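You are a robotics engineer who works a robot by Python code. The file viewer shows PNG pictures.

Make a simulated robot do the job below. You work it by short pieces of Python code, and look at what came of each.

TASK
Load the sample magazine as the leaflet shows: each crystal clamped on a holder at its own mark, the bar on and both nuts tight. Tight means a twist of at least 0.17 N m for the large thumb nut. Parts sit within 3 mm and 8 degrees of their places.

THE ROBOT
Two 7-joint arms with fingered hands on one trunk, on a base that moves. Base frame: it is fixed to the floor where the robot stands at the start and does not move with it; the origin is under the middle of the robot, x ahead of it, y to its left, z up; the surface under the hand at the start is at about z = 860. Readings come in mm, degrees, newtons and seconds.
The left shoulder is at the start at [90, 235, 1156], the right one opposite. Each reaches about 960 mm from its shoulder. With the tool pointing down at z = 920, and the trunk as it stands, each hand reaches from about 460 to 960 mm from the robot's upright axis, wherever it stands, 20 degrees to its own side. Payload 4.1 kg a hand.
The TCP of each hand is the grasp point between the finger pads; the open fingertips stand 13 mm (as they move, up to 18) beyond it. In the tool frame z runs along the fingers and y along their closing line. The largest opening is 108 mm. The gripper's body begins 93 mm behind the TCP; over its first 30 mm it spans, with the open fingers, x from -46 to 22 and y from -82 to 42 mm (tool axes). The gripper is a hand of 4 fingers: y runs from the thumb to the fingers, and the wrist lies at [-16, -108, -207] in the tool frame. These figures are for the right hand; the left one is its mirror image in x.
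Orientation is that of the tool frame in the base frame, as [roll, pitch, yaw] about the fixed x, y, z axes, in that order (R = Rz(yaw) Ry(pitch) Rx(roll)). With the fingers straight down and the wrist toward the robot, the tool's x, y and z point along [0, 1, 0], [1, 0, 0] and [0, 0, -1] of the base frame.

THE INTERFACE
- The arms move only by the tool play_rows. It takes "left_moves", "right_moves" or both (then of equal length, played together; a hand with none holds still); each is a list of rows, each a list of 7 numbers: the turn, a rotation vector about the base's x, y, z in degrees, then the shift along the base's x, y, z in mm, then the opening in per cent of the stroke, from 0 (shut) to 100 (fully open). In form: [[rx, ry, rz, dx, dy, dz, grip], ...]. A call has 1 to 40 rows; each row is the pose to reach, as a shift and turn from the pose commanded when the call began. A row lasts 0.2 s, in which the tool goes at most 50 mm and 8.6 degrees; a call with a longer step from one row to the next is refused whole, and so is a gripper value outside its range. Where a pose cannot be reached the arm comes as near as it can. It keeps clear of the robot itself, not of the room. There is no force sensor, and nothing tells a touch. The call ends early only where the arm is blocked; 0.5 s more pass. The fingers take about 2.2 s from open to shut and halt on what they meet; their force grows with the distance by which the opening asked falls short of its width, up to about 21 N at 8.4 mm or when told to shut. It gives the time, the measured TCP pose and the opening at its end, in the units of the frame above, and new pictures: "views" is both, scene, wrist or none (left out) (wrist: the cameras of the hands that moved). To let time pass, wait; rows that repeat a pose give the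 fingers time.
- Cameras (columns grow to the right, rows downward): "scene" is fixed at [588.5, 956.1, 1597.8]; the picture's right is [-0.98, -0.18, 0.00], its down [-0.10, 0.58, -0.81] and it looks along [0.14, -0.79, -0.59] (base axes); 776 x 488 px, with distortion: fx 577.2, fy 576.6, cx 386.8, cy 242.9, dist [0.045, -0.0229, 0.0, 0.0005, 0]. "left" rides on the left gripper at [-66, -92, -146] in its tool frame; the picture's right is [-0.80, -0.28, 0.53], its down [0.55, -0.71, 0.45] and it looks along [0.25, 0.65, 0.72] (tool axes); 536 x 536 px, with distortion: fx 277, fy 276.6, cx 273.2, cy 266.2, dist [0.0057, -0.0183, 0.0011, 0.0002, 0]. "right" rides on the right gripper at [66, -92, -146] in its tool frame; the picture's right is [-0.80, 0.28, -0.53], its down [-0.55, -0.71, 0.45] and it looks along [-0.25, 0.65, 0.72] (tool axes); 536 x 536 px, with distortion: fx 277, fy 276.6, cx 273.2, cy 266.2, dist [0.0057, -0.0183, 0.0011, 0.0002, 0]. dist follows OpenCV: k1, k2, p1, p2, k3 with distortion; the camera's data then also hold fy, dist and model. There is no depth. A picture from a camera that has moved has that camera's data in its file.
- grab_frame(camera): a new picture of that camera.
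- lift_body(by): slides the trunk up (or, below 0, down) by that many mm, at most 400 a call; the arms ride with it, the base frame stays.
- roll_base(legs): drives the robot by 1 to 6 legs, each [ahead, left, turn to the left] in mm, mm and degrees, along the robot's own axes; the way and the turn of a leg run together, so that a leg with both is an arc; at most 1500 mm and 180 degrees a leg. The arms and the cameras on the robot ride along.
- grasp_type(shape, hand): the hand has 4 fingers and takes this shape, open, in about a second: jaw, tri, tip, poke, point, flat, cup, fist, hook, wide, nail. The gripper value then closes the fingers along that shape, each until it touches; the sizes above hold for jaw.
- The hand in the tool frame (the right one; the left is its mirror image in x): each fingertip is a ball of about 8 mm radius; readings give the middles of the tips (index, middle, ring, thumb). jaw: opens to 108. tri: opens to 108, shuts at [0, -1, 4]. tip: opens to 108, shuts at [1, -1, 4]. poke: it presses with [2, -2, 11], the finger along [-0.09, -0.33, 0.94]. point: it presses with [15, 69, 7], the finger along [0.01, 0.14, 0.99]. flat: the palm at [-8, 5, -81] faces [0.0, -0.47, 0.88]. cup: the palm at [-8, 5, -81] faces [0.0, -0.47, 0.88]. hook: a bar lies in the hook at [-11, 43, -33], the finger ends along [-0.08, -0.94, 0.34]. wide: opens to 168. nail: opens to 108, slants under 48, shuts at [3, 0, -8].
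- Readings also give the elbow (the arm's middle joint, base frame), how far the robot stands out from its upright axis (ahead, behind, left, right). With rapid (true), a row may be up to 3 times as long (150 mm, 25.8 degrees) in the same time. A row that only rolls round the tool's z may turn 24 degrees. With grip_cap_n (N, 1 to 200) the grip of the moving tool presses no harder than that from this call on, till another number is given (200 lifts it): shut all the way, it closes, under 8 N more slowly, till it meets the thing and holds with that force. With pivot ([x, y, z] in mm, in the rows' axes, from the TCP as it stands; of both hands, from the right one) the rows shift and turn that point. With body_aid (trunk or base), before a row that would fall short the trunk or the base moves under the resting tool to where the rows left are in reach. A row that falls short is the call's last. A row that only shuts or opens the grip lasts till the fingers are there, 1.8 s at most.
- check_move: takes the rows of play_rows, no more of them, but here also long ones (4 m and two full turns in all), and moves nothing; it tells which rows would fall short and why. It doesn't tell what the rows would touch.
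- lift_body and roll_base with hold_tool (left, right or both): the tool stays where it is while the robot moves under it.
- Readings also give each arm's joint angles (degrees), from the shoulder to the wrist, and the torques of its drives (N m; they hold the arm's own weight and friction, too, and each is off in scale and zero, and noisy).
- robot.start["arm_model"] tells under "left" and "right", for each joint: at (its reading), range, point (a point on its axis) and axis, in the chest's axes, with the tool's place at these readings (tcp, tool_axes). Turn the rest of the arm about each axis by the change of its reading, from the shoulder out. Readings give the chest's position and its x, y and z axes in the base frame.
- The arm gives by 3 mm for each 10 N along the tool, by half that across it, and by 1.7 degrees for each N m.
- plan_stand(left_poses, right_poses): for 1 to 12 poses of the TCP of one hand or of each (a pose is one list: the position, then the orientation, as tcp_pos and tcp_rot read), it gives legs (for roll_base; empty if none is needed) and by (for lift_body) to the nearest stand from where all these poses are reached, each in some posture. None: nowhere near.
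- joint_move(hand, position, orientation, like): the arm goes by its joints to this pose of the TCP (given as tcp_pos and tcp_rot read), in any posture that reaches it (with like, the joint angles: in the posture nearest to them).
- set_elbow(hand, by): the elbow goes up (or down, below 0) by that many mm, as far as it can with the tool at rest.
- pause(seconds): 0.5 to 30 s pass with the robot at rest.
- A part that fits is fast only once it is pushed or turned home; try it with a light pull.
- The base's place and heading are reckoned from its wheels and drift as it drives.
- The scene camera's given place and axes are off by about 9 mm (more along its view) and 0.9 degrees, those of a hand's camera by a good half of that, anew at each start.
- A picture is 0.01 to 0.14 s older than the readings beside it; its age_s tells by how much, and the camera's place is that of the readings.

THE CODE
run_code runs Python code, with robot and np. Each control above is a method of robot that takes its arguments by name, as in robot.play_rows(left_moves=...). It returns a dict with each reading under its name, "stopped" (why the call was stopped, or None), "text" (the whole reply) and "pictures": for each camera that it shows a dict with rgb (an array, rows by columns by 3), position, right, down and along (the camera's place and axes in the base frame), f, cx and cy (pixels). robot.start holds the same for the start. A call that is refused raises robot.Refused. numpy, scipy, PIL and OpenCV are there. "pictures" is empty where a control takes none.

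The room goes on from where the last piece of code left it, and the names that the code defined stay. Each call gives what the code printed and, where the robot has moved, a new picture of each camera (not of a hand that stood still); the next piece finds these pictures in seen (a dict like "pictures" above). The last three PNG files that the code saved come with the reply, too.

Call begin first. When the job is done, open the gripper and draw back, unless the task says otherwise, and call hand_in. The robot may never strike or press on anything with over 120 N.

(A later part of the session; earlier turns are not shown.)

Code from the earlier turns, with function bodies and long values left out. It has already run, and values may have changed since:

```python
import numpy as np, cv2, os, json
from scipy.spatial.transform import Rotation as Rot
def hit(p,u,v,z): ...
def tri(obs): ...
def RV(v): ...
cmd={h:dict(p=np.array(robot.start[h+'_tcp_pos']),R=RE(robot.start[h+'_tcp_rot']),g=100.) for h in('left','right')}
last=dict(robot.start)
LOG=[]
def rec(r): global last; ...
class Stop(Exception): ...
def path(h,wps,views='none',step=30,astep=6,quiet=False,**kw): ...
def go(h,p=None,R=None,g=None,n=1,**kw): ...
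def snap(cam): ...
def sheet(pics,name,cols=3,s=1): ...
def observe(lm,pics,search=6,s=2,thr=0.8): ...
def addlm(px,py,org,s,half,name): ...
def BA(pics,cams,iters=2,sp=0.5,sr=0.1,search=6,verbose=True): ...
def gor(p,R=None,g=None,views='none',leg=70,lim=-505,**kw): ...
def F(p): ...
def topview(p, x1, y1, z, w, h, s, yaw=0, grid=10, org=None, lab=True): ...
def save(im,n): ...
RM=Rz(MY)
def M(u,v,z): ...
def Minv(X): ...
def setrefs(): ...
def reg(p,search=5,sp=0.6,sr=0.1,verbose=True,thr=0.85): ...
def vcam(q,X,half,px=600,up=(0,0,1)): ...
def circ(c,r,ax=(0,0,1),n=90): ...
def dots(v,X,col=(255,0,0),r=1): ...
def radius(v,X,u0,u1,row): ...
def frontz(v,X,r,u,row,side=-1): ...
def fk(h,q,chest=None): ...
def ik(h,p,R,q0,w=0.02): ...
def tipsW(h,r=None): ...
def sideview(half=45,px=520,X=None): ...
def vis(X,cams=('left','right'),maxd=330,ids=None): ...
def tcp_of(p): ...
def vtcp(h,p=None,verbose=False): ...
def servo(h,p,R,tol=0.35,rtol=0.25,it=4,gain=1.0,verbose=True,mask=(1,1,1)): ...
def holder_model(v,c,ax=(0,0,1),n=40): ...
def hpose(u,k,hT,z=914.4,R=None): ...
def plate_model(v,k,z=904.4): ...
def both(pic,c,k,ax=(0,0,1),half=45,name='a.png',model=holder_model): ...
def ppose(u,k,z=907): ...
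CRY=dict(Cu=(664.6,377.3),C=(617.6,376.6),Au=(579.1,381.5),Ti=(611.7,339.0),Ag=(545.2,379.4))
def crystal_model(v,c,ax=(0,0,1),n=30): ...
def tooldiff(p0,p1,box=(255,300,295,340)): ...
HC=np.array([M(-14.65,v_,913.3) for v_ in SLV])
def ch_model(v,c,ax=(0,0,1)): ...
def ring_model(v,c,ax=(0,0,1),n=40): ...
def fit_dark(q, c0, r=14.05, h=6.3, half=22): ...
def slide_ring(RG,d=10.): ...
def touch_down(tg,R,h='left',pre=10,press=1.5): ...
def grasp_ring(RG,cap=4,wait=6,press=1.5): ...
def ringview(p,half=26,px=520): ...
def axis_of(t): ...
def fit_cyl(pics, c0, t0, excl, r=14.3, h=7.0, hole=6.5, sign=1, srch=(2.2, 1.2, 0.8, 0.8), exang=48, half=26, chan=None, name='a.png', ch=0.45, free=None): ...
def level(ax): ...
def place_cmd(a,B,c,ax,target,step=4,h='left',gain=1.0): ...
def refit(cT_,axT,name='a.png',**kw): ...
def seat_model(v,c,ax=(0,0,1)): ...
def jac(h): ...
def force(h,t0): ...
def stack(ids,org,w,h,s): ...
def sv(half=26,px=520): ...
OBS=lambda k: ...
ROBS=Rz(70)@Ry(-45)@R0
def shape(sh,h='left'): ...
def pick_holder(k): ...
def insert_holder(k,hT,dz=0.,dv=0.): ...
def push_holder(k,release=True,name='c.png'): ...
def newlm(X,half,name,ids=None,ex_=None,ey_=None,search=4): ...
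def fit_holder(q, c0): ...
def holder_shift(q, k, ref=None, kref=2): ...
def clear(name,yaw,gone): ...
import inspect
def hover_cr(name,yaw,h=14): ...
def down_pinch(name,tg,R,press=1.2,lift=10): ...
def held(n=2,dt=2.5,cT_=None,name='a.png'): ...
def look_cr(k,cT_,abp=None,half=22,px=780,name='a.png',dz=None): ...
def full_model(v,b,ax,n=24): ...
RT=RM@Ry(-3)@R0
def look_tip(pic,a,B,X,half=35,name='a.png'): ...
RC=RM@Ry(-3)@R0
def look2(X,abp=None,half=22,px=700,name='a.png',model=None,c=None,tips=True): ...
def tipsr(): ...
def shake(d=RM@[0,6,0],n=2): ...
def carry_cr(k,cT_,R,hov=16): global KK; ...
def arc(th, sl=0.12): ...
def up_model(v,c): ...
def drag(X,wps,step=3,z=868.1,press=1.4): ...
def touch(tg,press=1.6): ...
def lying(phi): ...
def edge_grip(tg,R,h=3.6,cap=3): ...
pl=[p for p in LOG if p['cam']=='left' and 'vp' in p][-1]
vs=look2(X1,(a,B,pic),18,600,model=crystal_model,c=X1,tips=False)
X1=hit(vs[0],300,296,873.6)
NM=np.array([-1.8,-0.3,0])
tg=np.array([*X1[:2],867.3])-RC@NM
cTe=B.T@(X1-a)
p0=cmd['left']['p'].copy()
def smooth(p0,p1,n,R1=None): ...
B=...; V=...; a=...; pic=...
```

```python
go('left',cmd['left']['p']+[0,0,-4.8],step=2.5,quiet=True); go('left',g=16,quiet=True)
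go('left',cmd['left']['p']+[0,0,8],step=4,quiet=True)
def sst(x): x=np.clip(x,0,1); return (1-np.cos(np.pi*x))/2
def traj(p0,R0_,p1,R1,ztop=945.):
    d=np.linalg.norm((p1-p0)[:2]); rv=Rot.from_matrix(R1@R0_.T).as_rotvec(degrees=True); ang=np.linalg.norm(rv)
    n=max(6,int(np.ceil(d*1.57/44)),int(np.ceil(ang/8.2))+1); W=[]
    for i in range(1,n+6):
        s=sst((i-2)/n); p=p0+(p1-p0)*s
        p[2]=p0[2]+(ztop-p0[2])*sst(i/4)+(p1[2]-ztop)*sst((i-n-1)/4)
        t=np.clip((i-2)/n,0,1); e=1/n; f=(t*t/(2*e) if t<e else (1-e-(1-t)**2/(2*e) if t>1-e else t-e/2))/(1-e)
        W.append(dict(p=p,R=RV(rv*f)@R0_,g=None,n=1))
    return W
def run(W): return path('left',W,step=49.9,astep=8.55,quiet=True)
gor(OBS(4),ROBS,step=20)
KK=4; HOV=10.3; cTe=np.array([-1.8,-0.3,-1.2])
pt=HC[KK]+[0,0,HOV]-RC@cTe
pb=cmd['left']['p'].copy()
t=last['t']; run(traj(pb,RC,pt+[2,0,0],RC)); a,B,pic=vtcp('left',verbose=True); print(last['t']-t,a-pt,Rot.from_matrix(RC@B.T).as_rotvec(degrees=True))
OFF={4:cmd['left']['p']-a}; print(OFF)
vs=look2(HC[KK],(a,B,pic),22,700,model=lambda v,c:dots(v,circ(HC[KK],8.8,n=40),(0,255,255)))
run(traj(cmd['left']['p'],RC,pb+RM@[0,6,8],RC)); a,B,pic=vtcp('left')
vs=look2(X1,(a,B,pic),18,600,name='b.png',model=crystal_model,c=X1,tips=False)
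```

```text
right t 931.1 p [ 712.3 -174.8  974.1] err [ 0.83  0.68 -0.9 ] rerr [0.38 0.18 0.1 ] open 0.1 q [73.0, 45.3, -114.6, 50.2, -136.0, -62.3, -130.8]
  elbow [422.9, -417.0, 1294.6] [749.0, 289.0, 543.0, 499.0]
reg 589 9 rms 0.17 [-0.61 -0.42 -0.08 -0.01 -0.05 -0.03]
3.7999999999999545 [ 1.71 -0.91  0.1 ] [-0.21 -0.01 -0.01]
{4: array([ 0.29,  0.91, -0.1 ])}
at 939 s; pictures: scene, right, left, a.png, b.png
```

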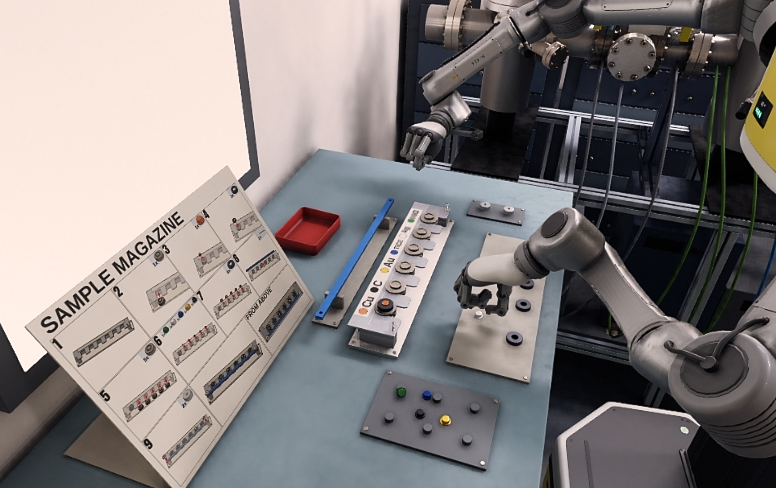

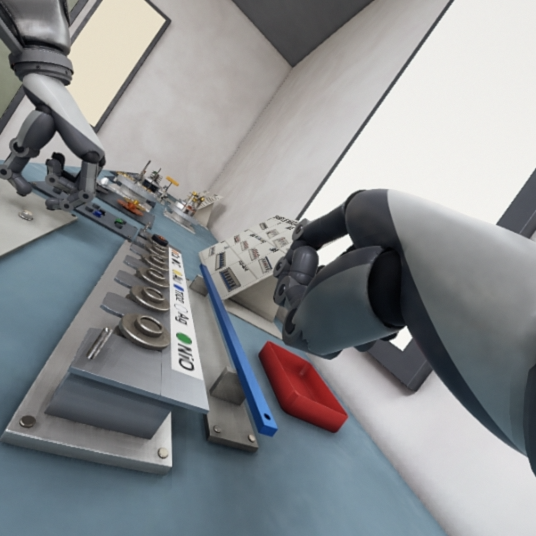

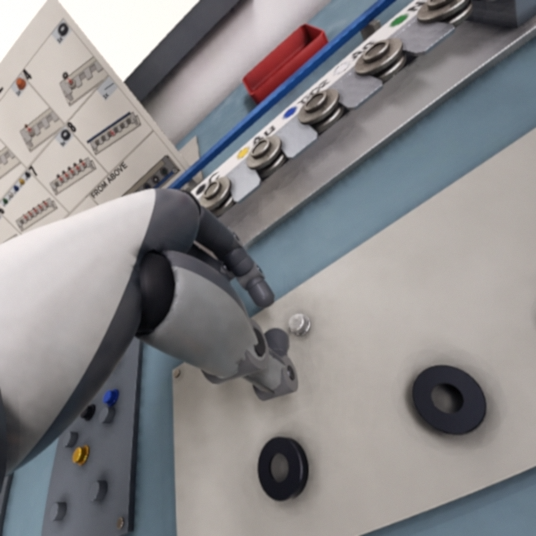

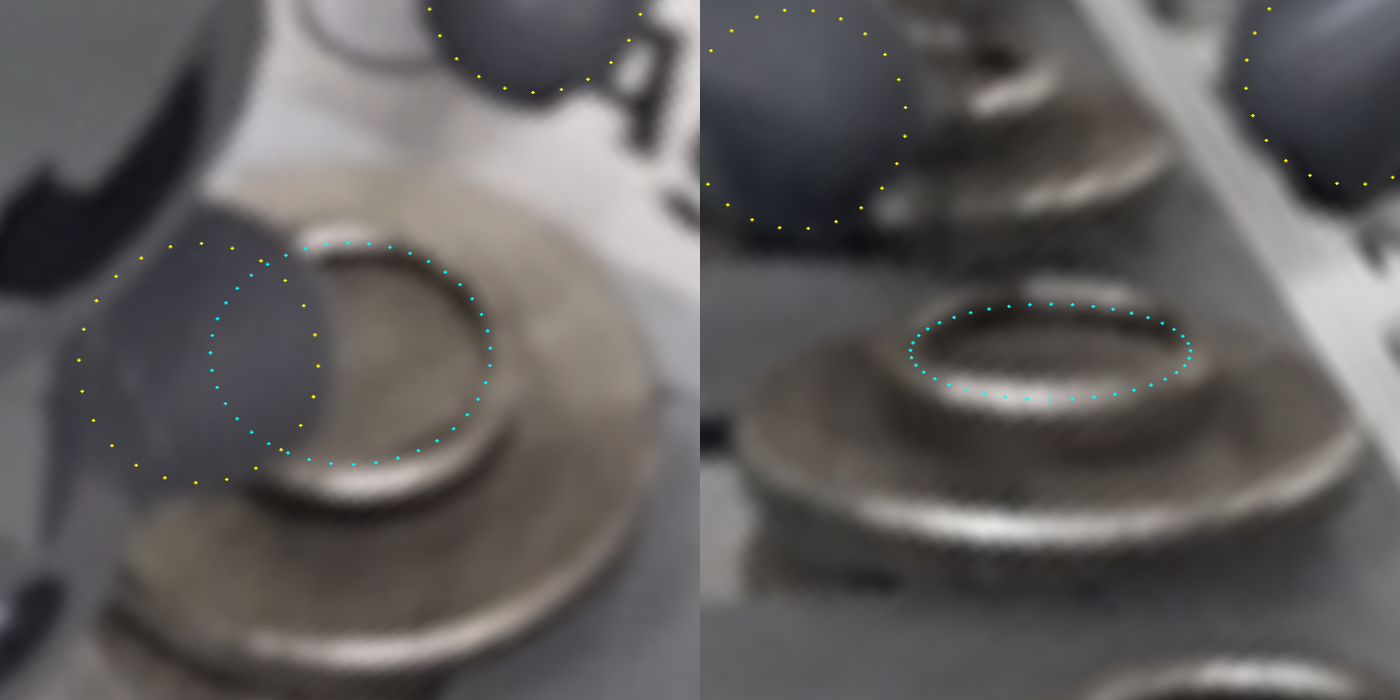

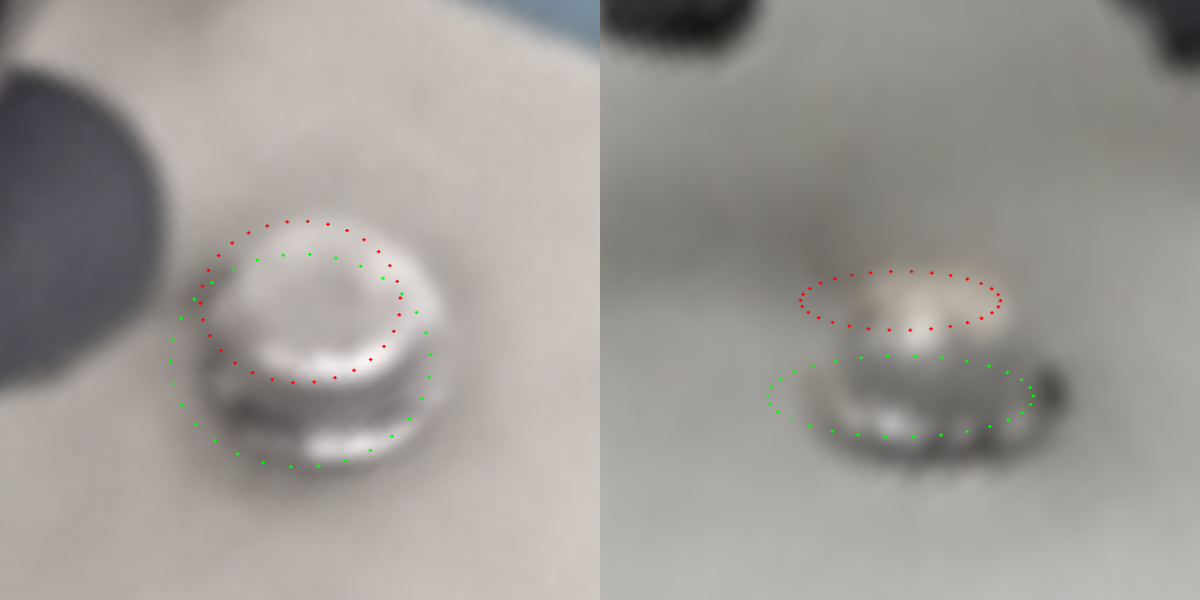

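```python
X1=hit(vs[0],326,297,873.6); print(Minv(X1))
def do_crystal(k,X1,Rg,Rp=None,h=4.7,cap=3,zs=866.2):
    global KK; KK=k; Rp=RC if Rp is None else Rp
    tg=np.array([*X1[:2],zs+1.1])-Rg@NM
    a,B,pic=vtcp('left')
    go('left',cmd['left']['p']+(tg+[0,0,max(9,a[2]-tg[2]-6)]-a),step=6,quiet=True)
    a,B,pic=edge_grip(tg,Rg,h=h,cap=cap); cT_=B.T@(X1-a); t=last['t']; print('  cT',cT_)
    if last['left_opening']<0.8 or last['left_opening']>5.5: raise Stop('odd opening')
    V=[crystal_model(vcam(F(pic),X1-[0,0,2],18,400),X1)]*2
    cT_=cT_+[0,0,0.5]; pt=HC[k]+[0,0,HOV]-Rp@cT_
    run(traj(cmd['left']['p'],cmd['left']['R'],pt+OFF[k],Rp)); a,B,pic=vtcp('left'); e=a+B@cT_-HC[k]; print('  hover',round(last['t']-t,1),e,tipsr())
    if last['left_opening']<0.6: raise Stop('lost')
    V+=look2(HC[k]+[0,0,4],(a,B,pic),18,400,None,tips=False,model=ch_model,c=a+B@cT_)
    for i in range(3):
        dz=8.2-e[2]
        go('left',cmd['left']['p']+[-0.8*e[0],-0.8*e[1],dz],n=1,quiet=True); a,B,pic=vtcp('left'); e=a+B@cT_-HC[k]; print('  low',round(last['t']-t,1),e,last['left_opening'])
        if np.hypot(*e[:2])<0.5: break
    go('left',cmd['left']['p']+[-0.4*e[0],-0.4*e[1],5.9-e[2]],n=2,quiet=True); a,B,pic=vtcp('left'); e=a+B@cT_-HC[k]; print('  in',round(last['t']-t,1),e,tipsr())
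    V+=look2(HC[k]+[0,0,4],(a,B,pic),18,400,None,tips=False,model=ch_model,c=a+B@cT_)
    go('left',g=13,quiet=True)
    go('left',cmd['left']['p']+[0,0,12],step=4,quiet=True); go('left',cmd['left']['p']+RM@[0,14,8],step=8,quiet=True)
    V+=look2(HC[k]+[0,0,4],None,18,400,None,tips=False,model=ch_model,c=HC[k]+[0,0,5.8])
    sheet(V[0::2]+V[1::2],'a.png',4)
do_crystal(4,X1,RC)
```

```text
[-171.56   75.35  873.6 ]
  at [-0.27 -0.23 -4.45]
  shut [-0.17 -0.17 -4.72] (1.4, [-2.6, 10.0, -7.2], [-2.0, -9.8, -7.6])
  cT [-1.63  0.2  -1.57]
  hover 3.8 [-1.12 -0.94 10.33] (1.8, [-2.6, 10.0, -7.2], [-2.0, -9.8, -7.6])
  low 4.4 [-0.07  0.53  8.84] 1.8
  low 4.8 [-0.01  0.5   8.77] 1.8
  in 5.6 [-0.12  0.1   5.78] (1.9, [-2.6, 10.0, -7.2], [-2.0, -9.8, -7.6])
at 953 s; pictures: scene, left, a.png
```

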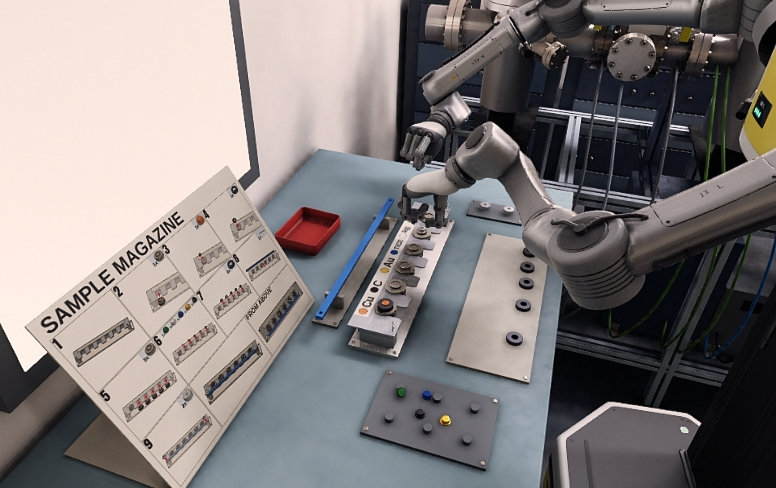

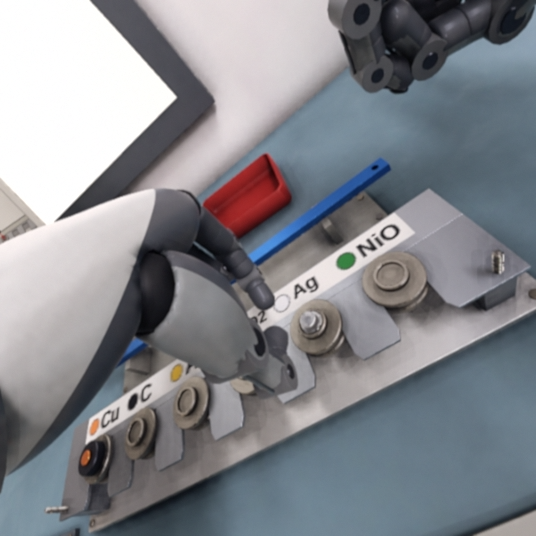

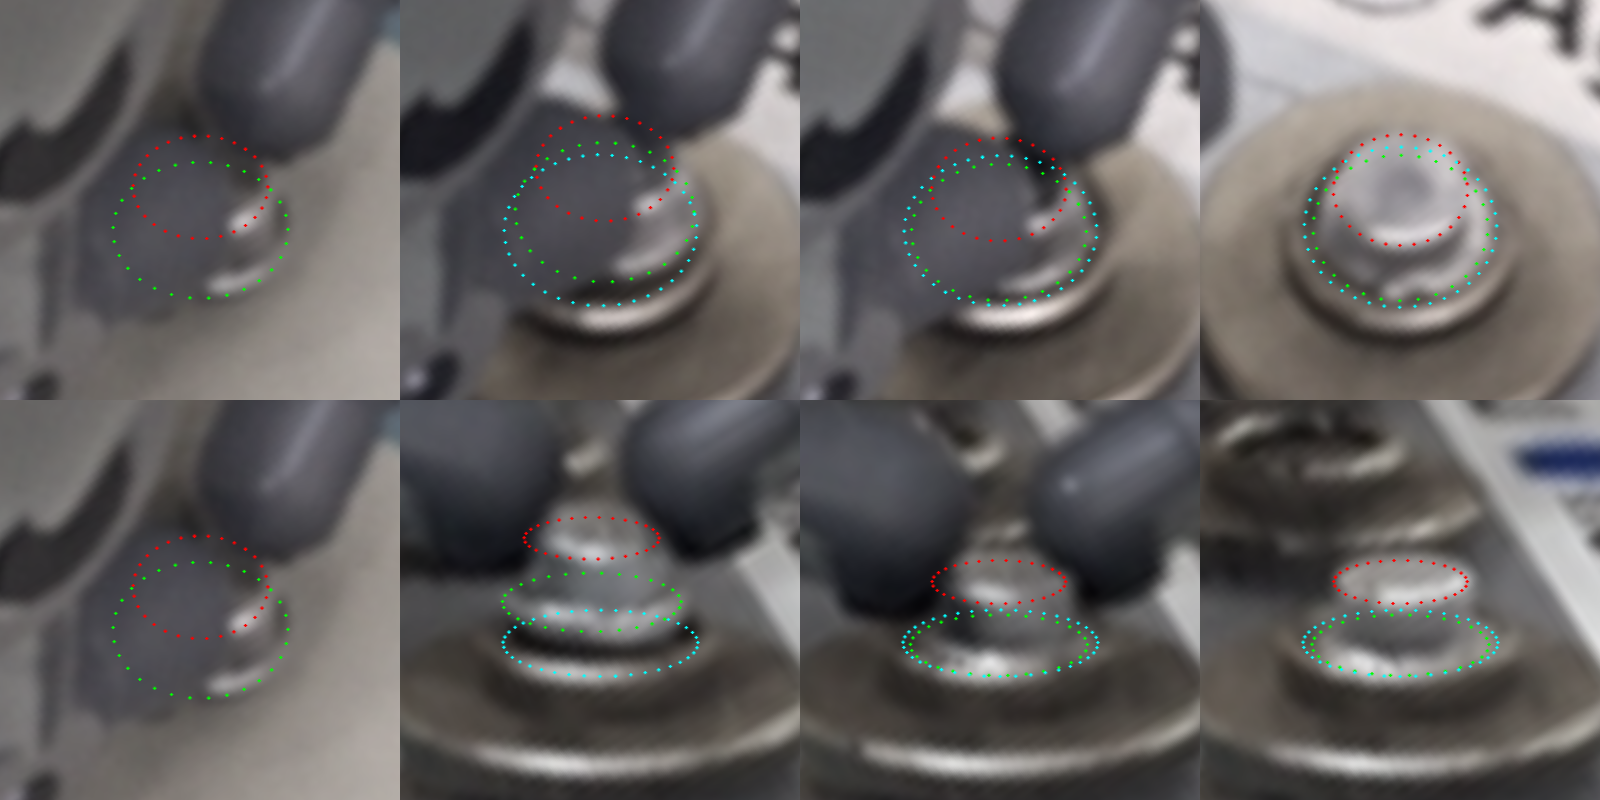

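```python
def prep(k,X1,Rg,Rp=None):
    global KK; KK=k; Rp=RC if Rp is None else Rp
    pb=X1+[0,0,14]-Rg@NM
    if np.linalg.norm(cmd['left']['p']-pb)>15: run(traj(cmd['left']['p'],cmd['left']['R'],pb,Rg,950))
    else: go('left',pb,Rg,quiet=True)
    go('left',g=15,quiet=True)
    gor(OBS(k),ROBS,step=25)
    pt=HC[k]+[0,0,HOV]-Rp@np.array([-1.8,0,-1.0])
    run(traj(cmd['left']['p'],Rg,pt+[1,0,0],Rp)); a,B,pic=vtcp('left',verbose=True); print(a-pt,Rot.from_matrix(Rp@B.T).as_rotvec(degrees=True))
    OFF[k]=cmd['left']['p']-a; print('off',OFF[k])
    V=look2(HC[k],(a,B,pic),20,520,None,model=lambda v,c:dots(v,circ(HC[k],8.8,n=40),(0,255,255)),tips=False)
    run(traj(cmd['left']['p'],Rp,pb+Rg@[6,0,0],Rg)); a,B,pic=vtcp('left',verbose=True)
    v=vcam(F(pic),X1,18,520); crystal_model(v,X1); sheet(V+[v],'a.png',3); return v
X1=np.array([*CRY['Au'],873.6]); v=prep(2,X1,RC)
```

```text
right t 961.4 p [728.3 -52.2 974.4] err [ 0.13  0.6  -0.6 ] rerr [0.16 0.15 0.1 ] open 0.1 q [74.8, 36.0, -111.1, 50.6, -133.8, -51.7, -132.3]
  elbow [447.6, -358.3, 1285.7] [766.0, 289.0, 660.0, 437.0]
reg 609 6 rms 0.03 [ 0.69  0.32 -0.82  0.02 -0.04  0.08]
[ 0.04 -0.91  1.63] [-0.15 -0.04  0.04]
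off [ 0.96  0.91 -1.63]
reg 611 30 rms 0.12 [-0.26  0.36 -0.8   0.1   0.06  0.13]
at 971 s; pictures: scene, right, left, a.png
```

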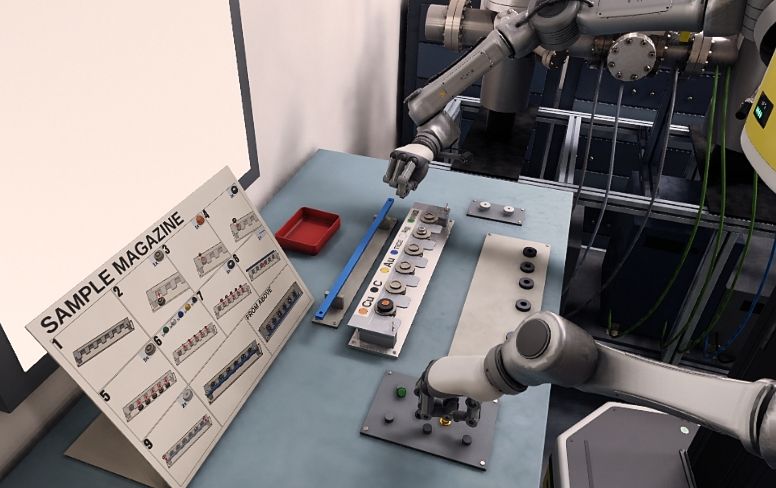

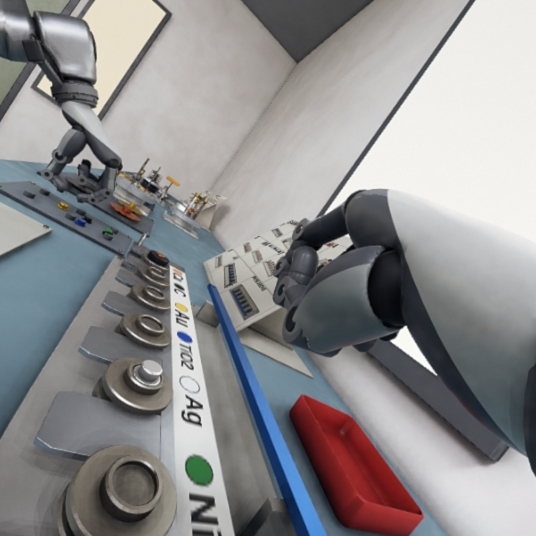

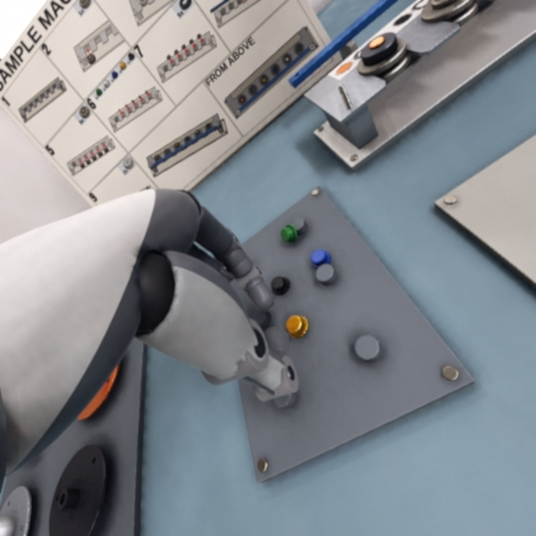

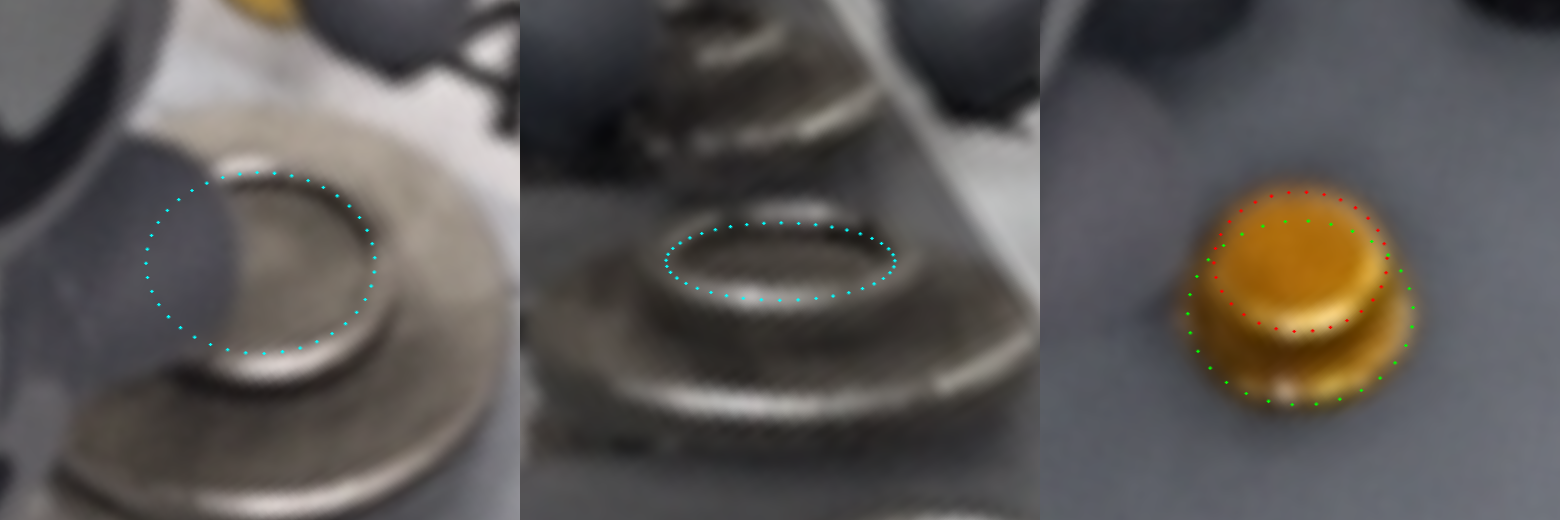

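```python
X1=hit(v,257,260,873.6); do_crystal(2,X1,RC)
```

```text
at [-0.8  -0.38 -4.35]
  shut [-0.6  -0.1  -4.72] (2.6, [-3.2, 8.7, -6.8], [-1.3, -10.9, -7.6])
  cT [-1.2   0.13 -1.57]
  hover 4.5 [-0.37  0.16  9.96] (2.6, [-3.2, 10.2, -6.7], [-2.1, -11.3, -9.3])
  low 5.2 [-0.07 -0.3   8.41] 2.6
  in 6.1 [0.26 0.37 6.51] (2.7, [-2.4, 10.3, -6.7], [-2.1, -11.3, -9.3])
at 986 s; pictures: scene, left, a.png
```

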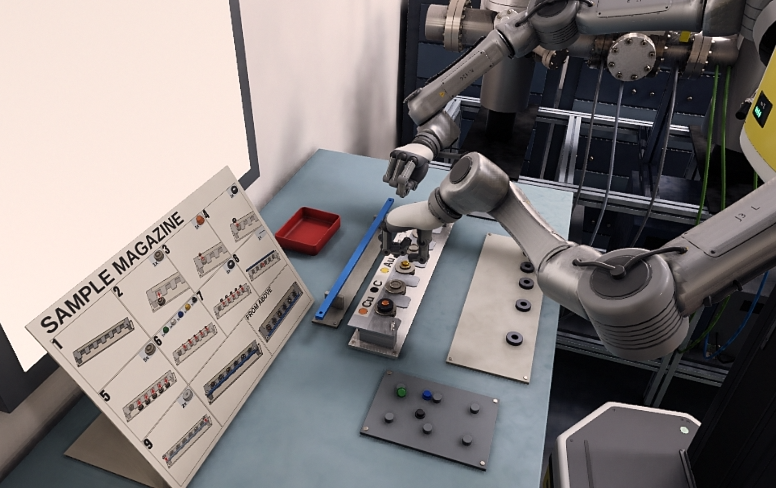

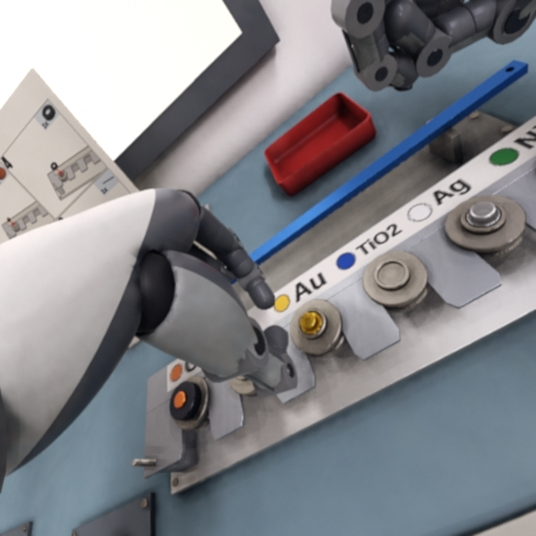

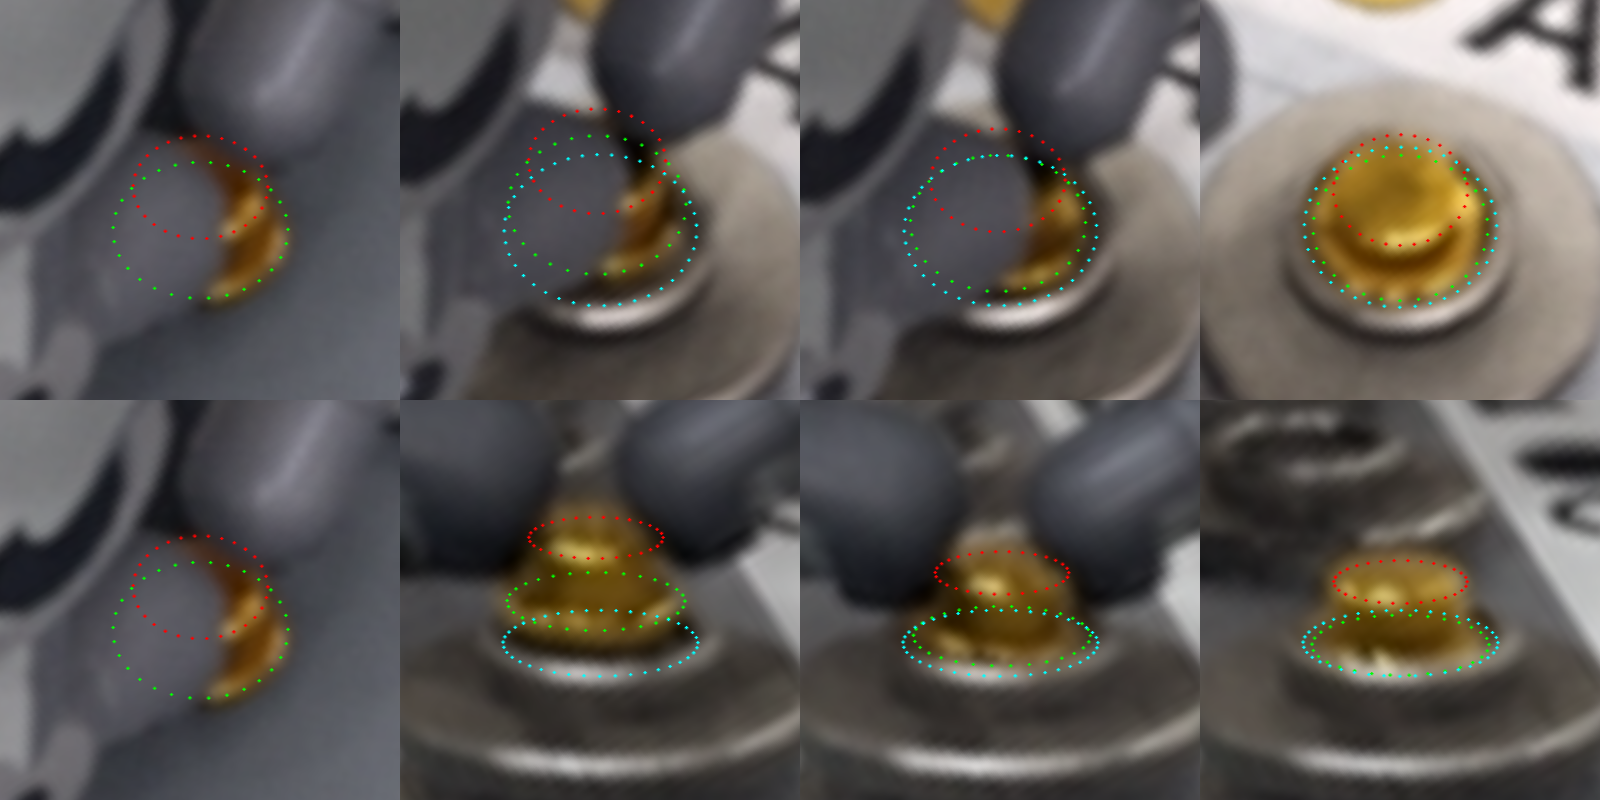

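```python
X1=np.array([*CRY['C'],873.6]); v=prep(1,X1,RC)
```

```text
right t 992.0 p [736.3   9.2 974.2] err [-0.2   0.51 -0.8 ] rerr [ 0.32 -0.01  0.1 ] open 0.1 q [75.9, 30.3, -109.4, 48.4, -133.2, -47.4, -131.9]
  elbow [456.1, -320.1, 1278.2] [774.0, 289.0, 646.0, 401.0]
reg 627 8 rms 0.06 [ 1.14  0.97 -0.28 -0.    0.04  0.01]
[-0.07 -2.03  1.15] [-0.11 -0.05  0.04]
off [ 1.07  2.03 -1.15]
reg 629 30 rms 0.15 [-0.99 -0.3  -0.96 -0.03 -0.    0.02]
at 999 s; pictures: scene, right, left, a.png
```

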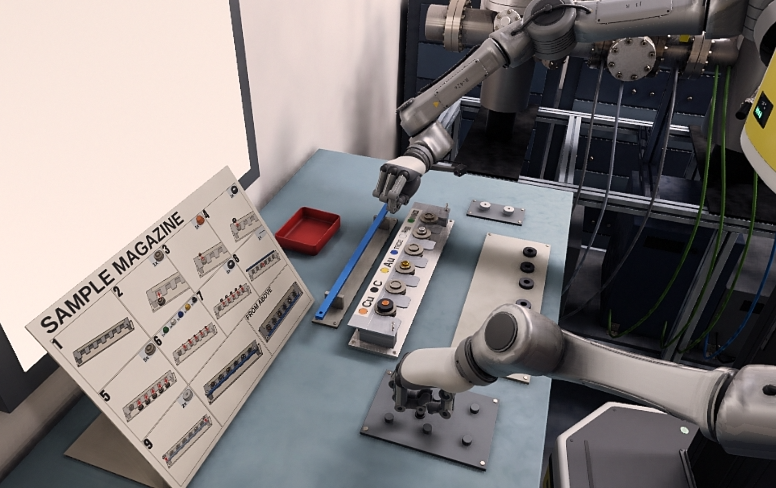

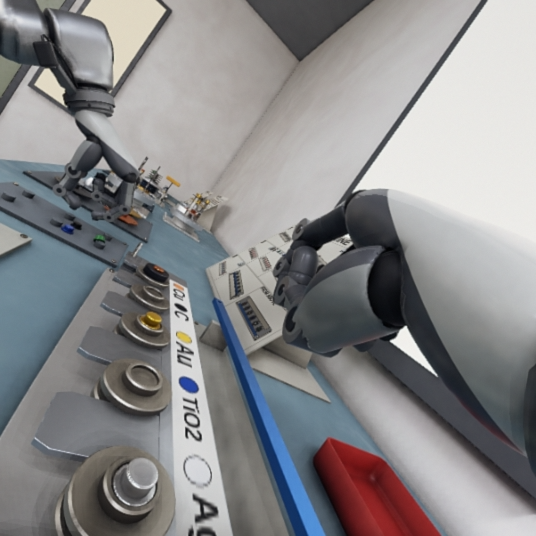

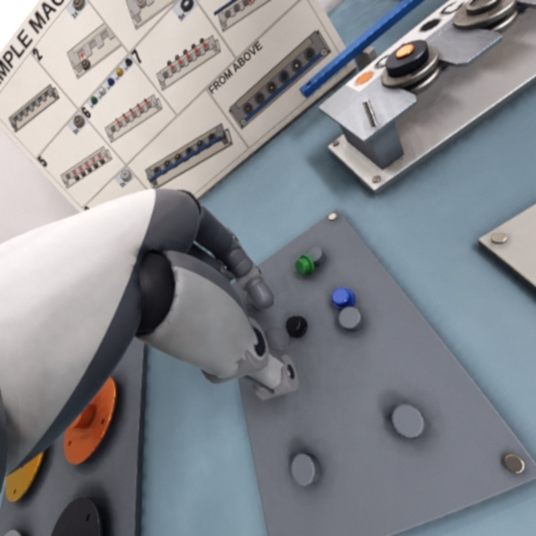

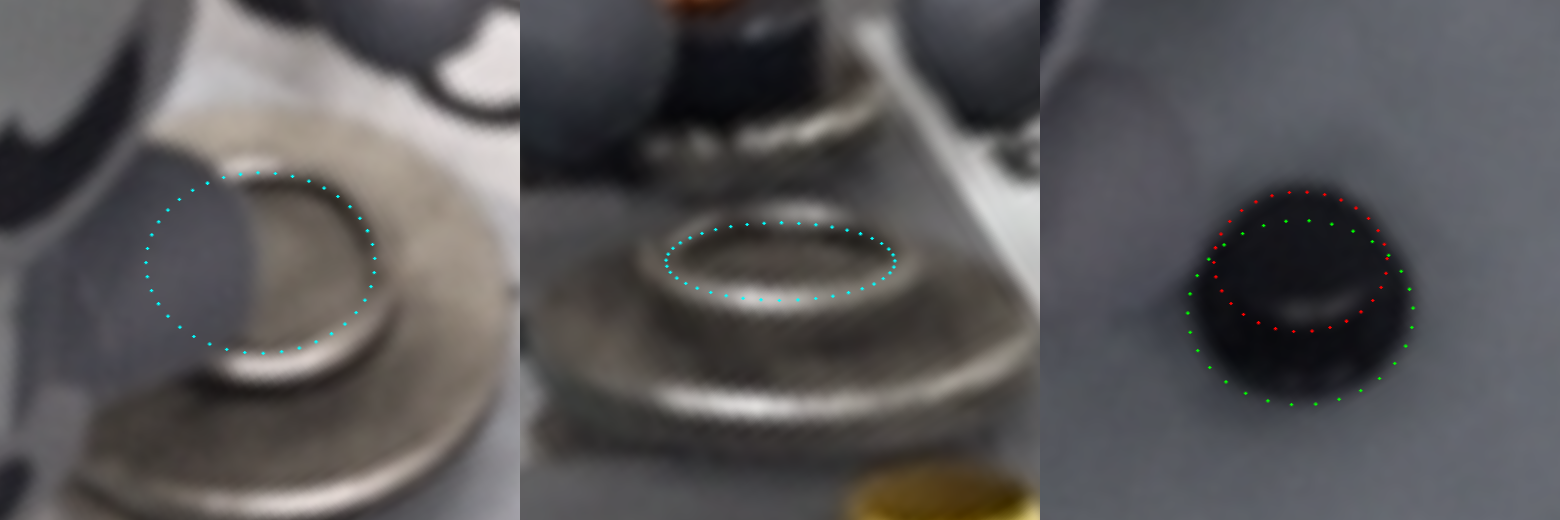

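```python
def trial(X1,Rg,h=4.7,cap=3,zs=866.2):
    tg=np.array([*X1[:2],zs+1.1])-Rg@NM
    a,B,pic=vtcp('left')
    go('left',cmd['left']['p']+(tg+[0,0,max(9,a[2]-tg[2]-6)]-a),step=6,quiet=True)
    a,B,pic=edge_grip(tg,Rg,h=h,cap=cap); cT_=B.T@(X1-a); print('  cT',cT_)
    V=[crystal_model(vcam(F(pic),X1-[0,0,2],16,400),X1)]
    go('left',cmd['left']['p']+[0,0,3.5],step=4,quiet=True)
    for i in range(2):
        if i: rec(robot.pause(seconds=6))
        a,B,pic=vtcp('left'); c=a+B@cT_; print(last['t'],a-tg,tipsr()); V.append(crystal_model(vcam(F(pic),c-[0,0,2],16,400),c))
    go('left',cmd['left']['p']+[0,0,-2.8],step=3,quiet=True); go('left',g=15,quiet=True)
    go('left',cmd['left']['p']+[0,0,9],step=5,quiet=True); go('left',cmd['left']['p']+Rg@[6,0,-4],quiet=True); a,B,pic=vtcp('left')
    v=vcam(F(pic),X1,16,400); V.append(crystal_model(v,X1))
    for w in V: w['rgb']=(255*(w['rgb']/255.)**0.6).astype(np.uint8)
    sheet(V,'a.png',4); return v
X1=hit(v,262,255,873.6); v=trial(X1,RC)
```

```text
at [-0.16  0.18 -5.08]
  shut [-0.21  0.06 -5.6 ] (1.5, [-3.0, 11.9, -7.3], [-2.2, -10.7, -8.6])
  cT [-1.59 -0.03 -0.69]
1003.8 [-0.01 -0.06  8.39] (1.0, [-3.0, 11.9, -7.3], [-2.2, -10.7, -8.6])
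1009.8 [-0.05  0.    8.48] (1.8, [-3.0, 11.9, -7.3], [-2.2, -10.7, -8.6])
at 1013 s; pictures: scene, a.png
```

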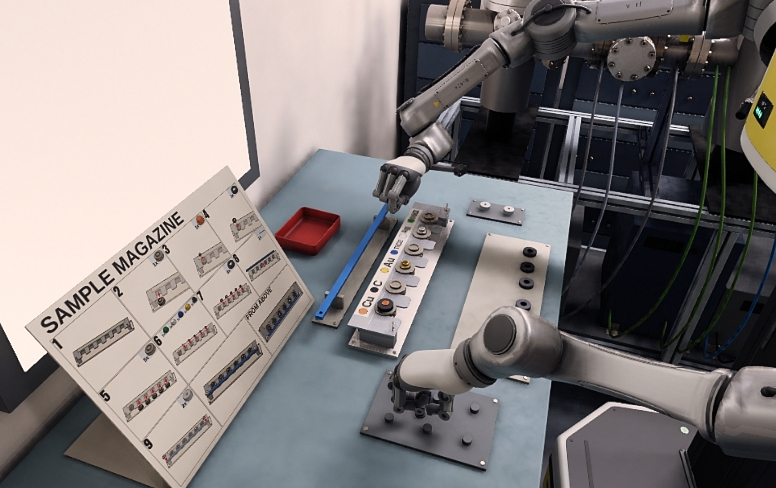

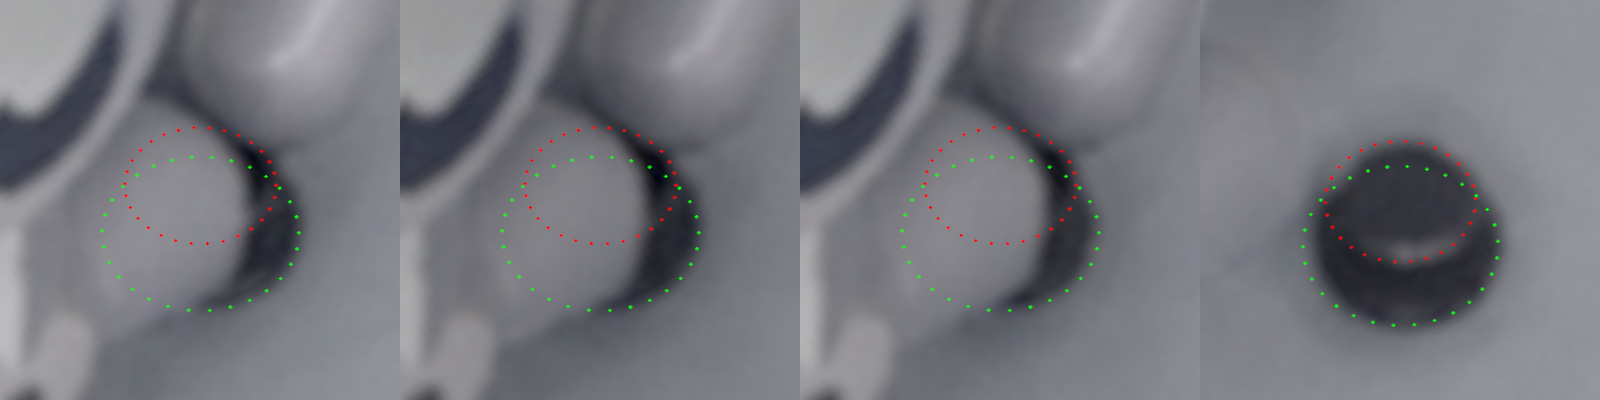

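```python
src=inspect.getsource(do_crystal).replace("<0.8 or","<0.45 or").replace("<0.6: raise","<0.4: raise")
exec(src); SRC_do=src
X1=hit(v,205,202,873.6); do_crystal(1,X1,RC,h=4.6)
```

```text
at [ 0.29 -0.12 -4.99]
  shut [ 0.31 -0.03 -5.51] (3.5, [-3.5, 9.7, -6.3], [-1.6, -12.0, -8.7])
  cT [-2.11  0.06 -0.79]
  hover 3.4 [ 0.24  0.85 11.12] (0.0, [-3.8, 5.6, -7.0], [-2.0, -8.3, -9.6])
Traceback (most recent call last):
  File "code139", line 3, in <module>
    X1=hit(v,205,202,873.6); do_crystal(1,X1,RC,h=4.6)
                             ~~~~~~~~~~^^^^^^^^^^^^^^^
Stop: lost
at 1021 s; pictures: scene, left
```

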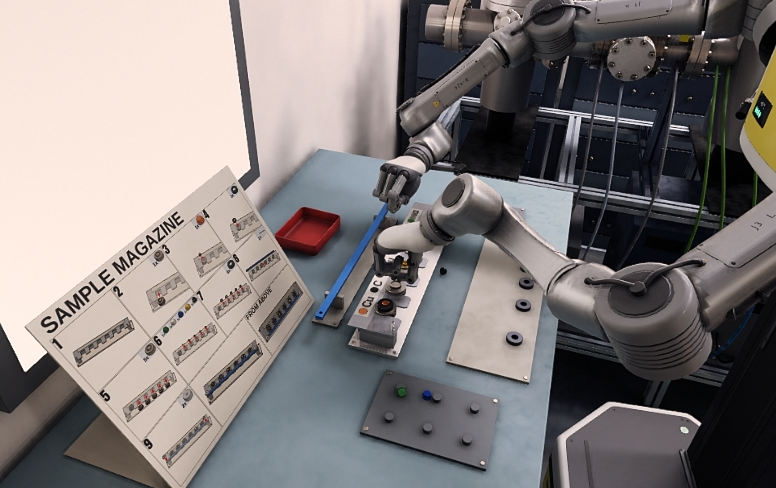

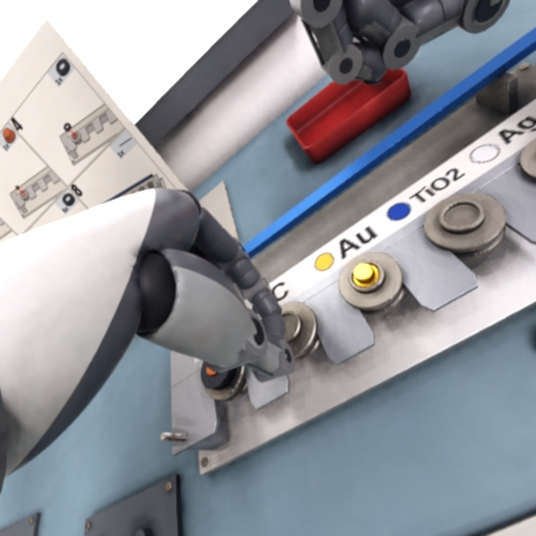

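```python
ps=snap('scene'); X=hit(F(ps),443,271,866); print(Minv(X))
go('left',cmd['left']['p']+[0,0,25],g=17,step=10,quiet=True)
gor(OBS(3)+RM@[-30,-25,0],ROBS,step=25)
go('left',M(-150,Minv(X)[1]+20,945),RT,step=25,quiet=True)
shape('point'); IT=np.array([-15.2,68.0,0.1])
go('left',X+RM@[0,22,40]-RT@IT,step=12,quiet=True)
a,B,pic=vtcp('left',verbose=True); pr=snap('right'); reg(pr)
vs=[vcam(F(p),X,30,700) for p in (pic,pr)]
for w in vs: w['rgb']=(255*(w['rgb']/255.)**0.6).astype(np.uint8)
sheet(vs,'a.png',2)
```

```text
[-65.21   3.82 866.  ]
right t 1026.5 p [ 688.1 -135.2  974.9] err [ 1.44  0.16 -0.1 ] rerr [ 0.44  0.05 -0.  ] open 0.1 q [74.0, 47.0, -113.5, 60.6, -133.6, -55.3, -136.9]
  elbow [422.0, -427.0, 1302.5] [754.0, 289.0, 503.0, 506.0]
reg 647 14 rms 0.14 [-0.4  -0.94  0.29 -0.21  0.04  0.13]
reg 648 2 rms 0.1 [-0.24  0.18 -0.02 -0.09 -0.1  -0.01]
at 1031 s; pictures: scene, right, left, a.png
```

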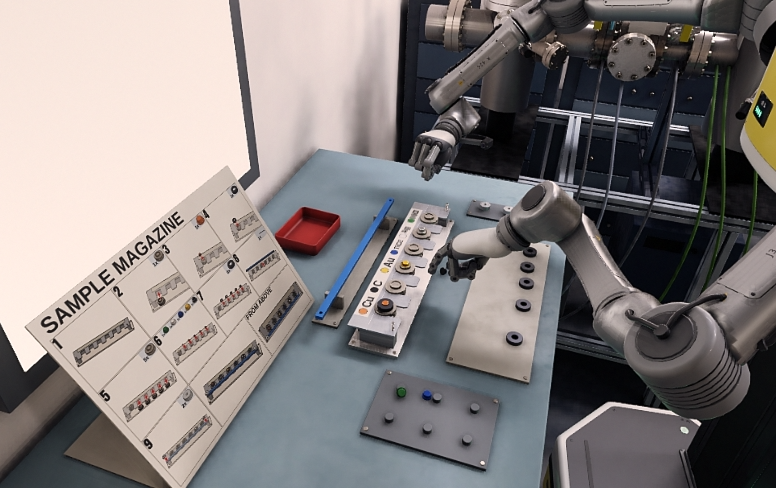

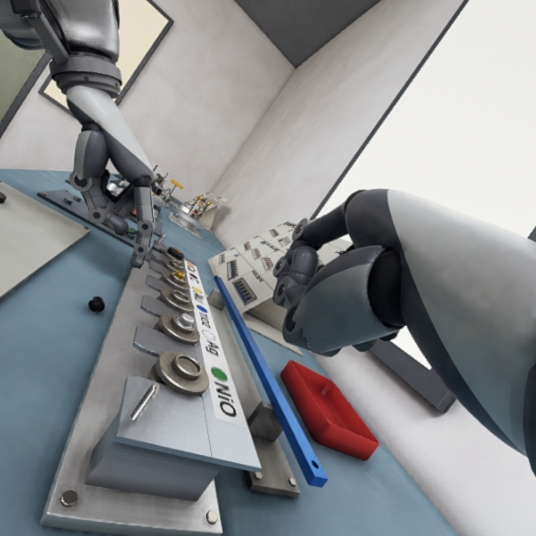

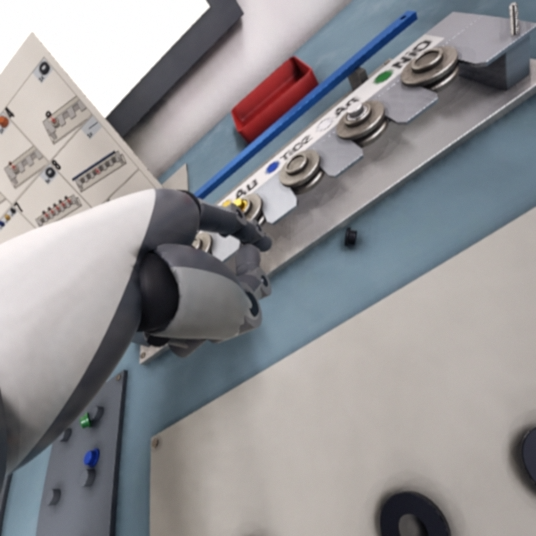

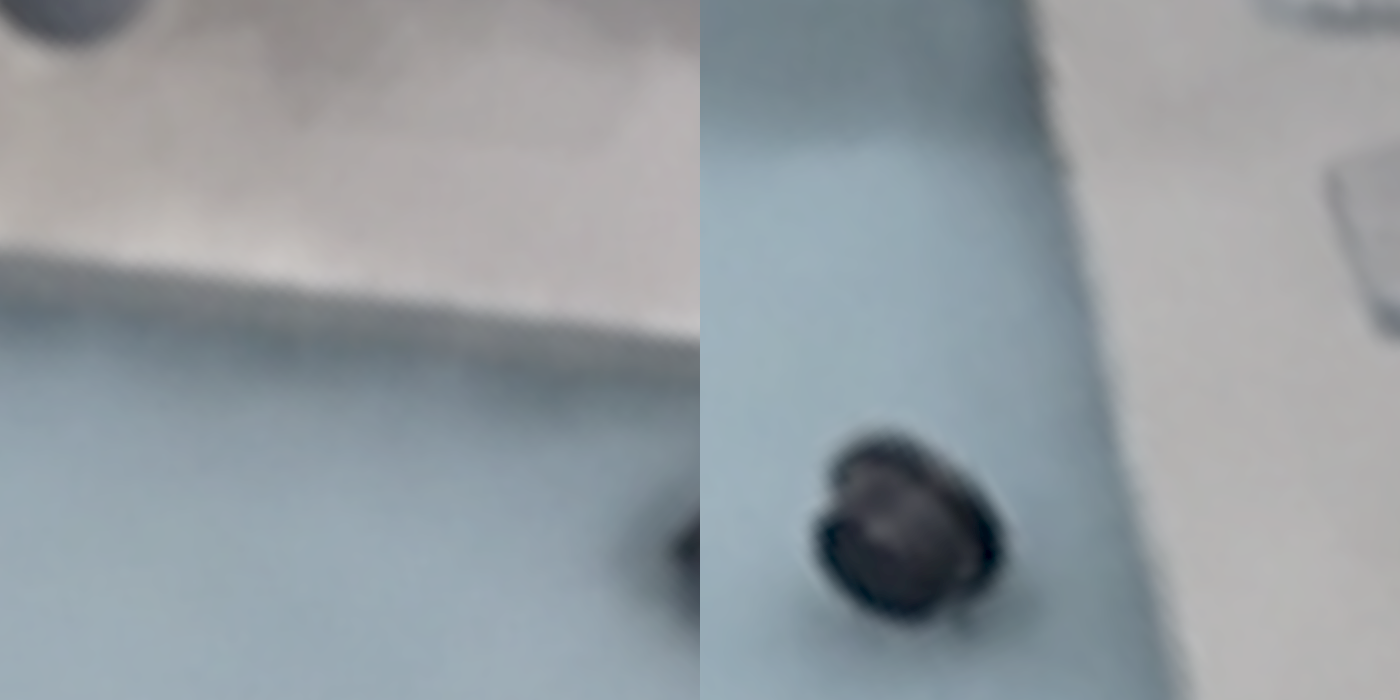

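```python
X,res=tri([(F(pic),350,238),(F(pr),96,304)]); print(Minv(X),res)
go('left',X+RM@[0,25,35]-RT@IT,step=12,quiet=True)
a,B,pic2=vtcp('left',verbose=True); pr2=snap('right'); reg(pr2)
PS=[pic,pic2,pr2]; out=[]
for phi in (240,255):
    b=X-lying(phi)*3.0; b[2]=868.9
    for p in PS:
        v=vcam(F(p),X,16,500); v['rgb']=(255*(v['rgb']/255.)**0.6).astype(np.uint8); full_model(v,b,lying(phi)); out.append(v)
sheet(out,'a.png',3)
```

```text
[-79.66 -32.1  866.52] [[-0.2, -0.2], [-0.3, 0.1]]
reg 649 10 rms 0.12 [-0.87  0.25  0.59 -0.04 -0.03 -0.06]
reg 650 2 rms 0.09 [-0.23  0.18 -0.02 -0.09 -0.09 -0.01]
at 1033 s; pictures: scene, left, a.png
```

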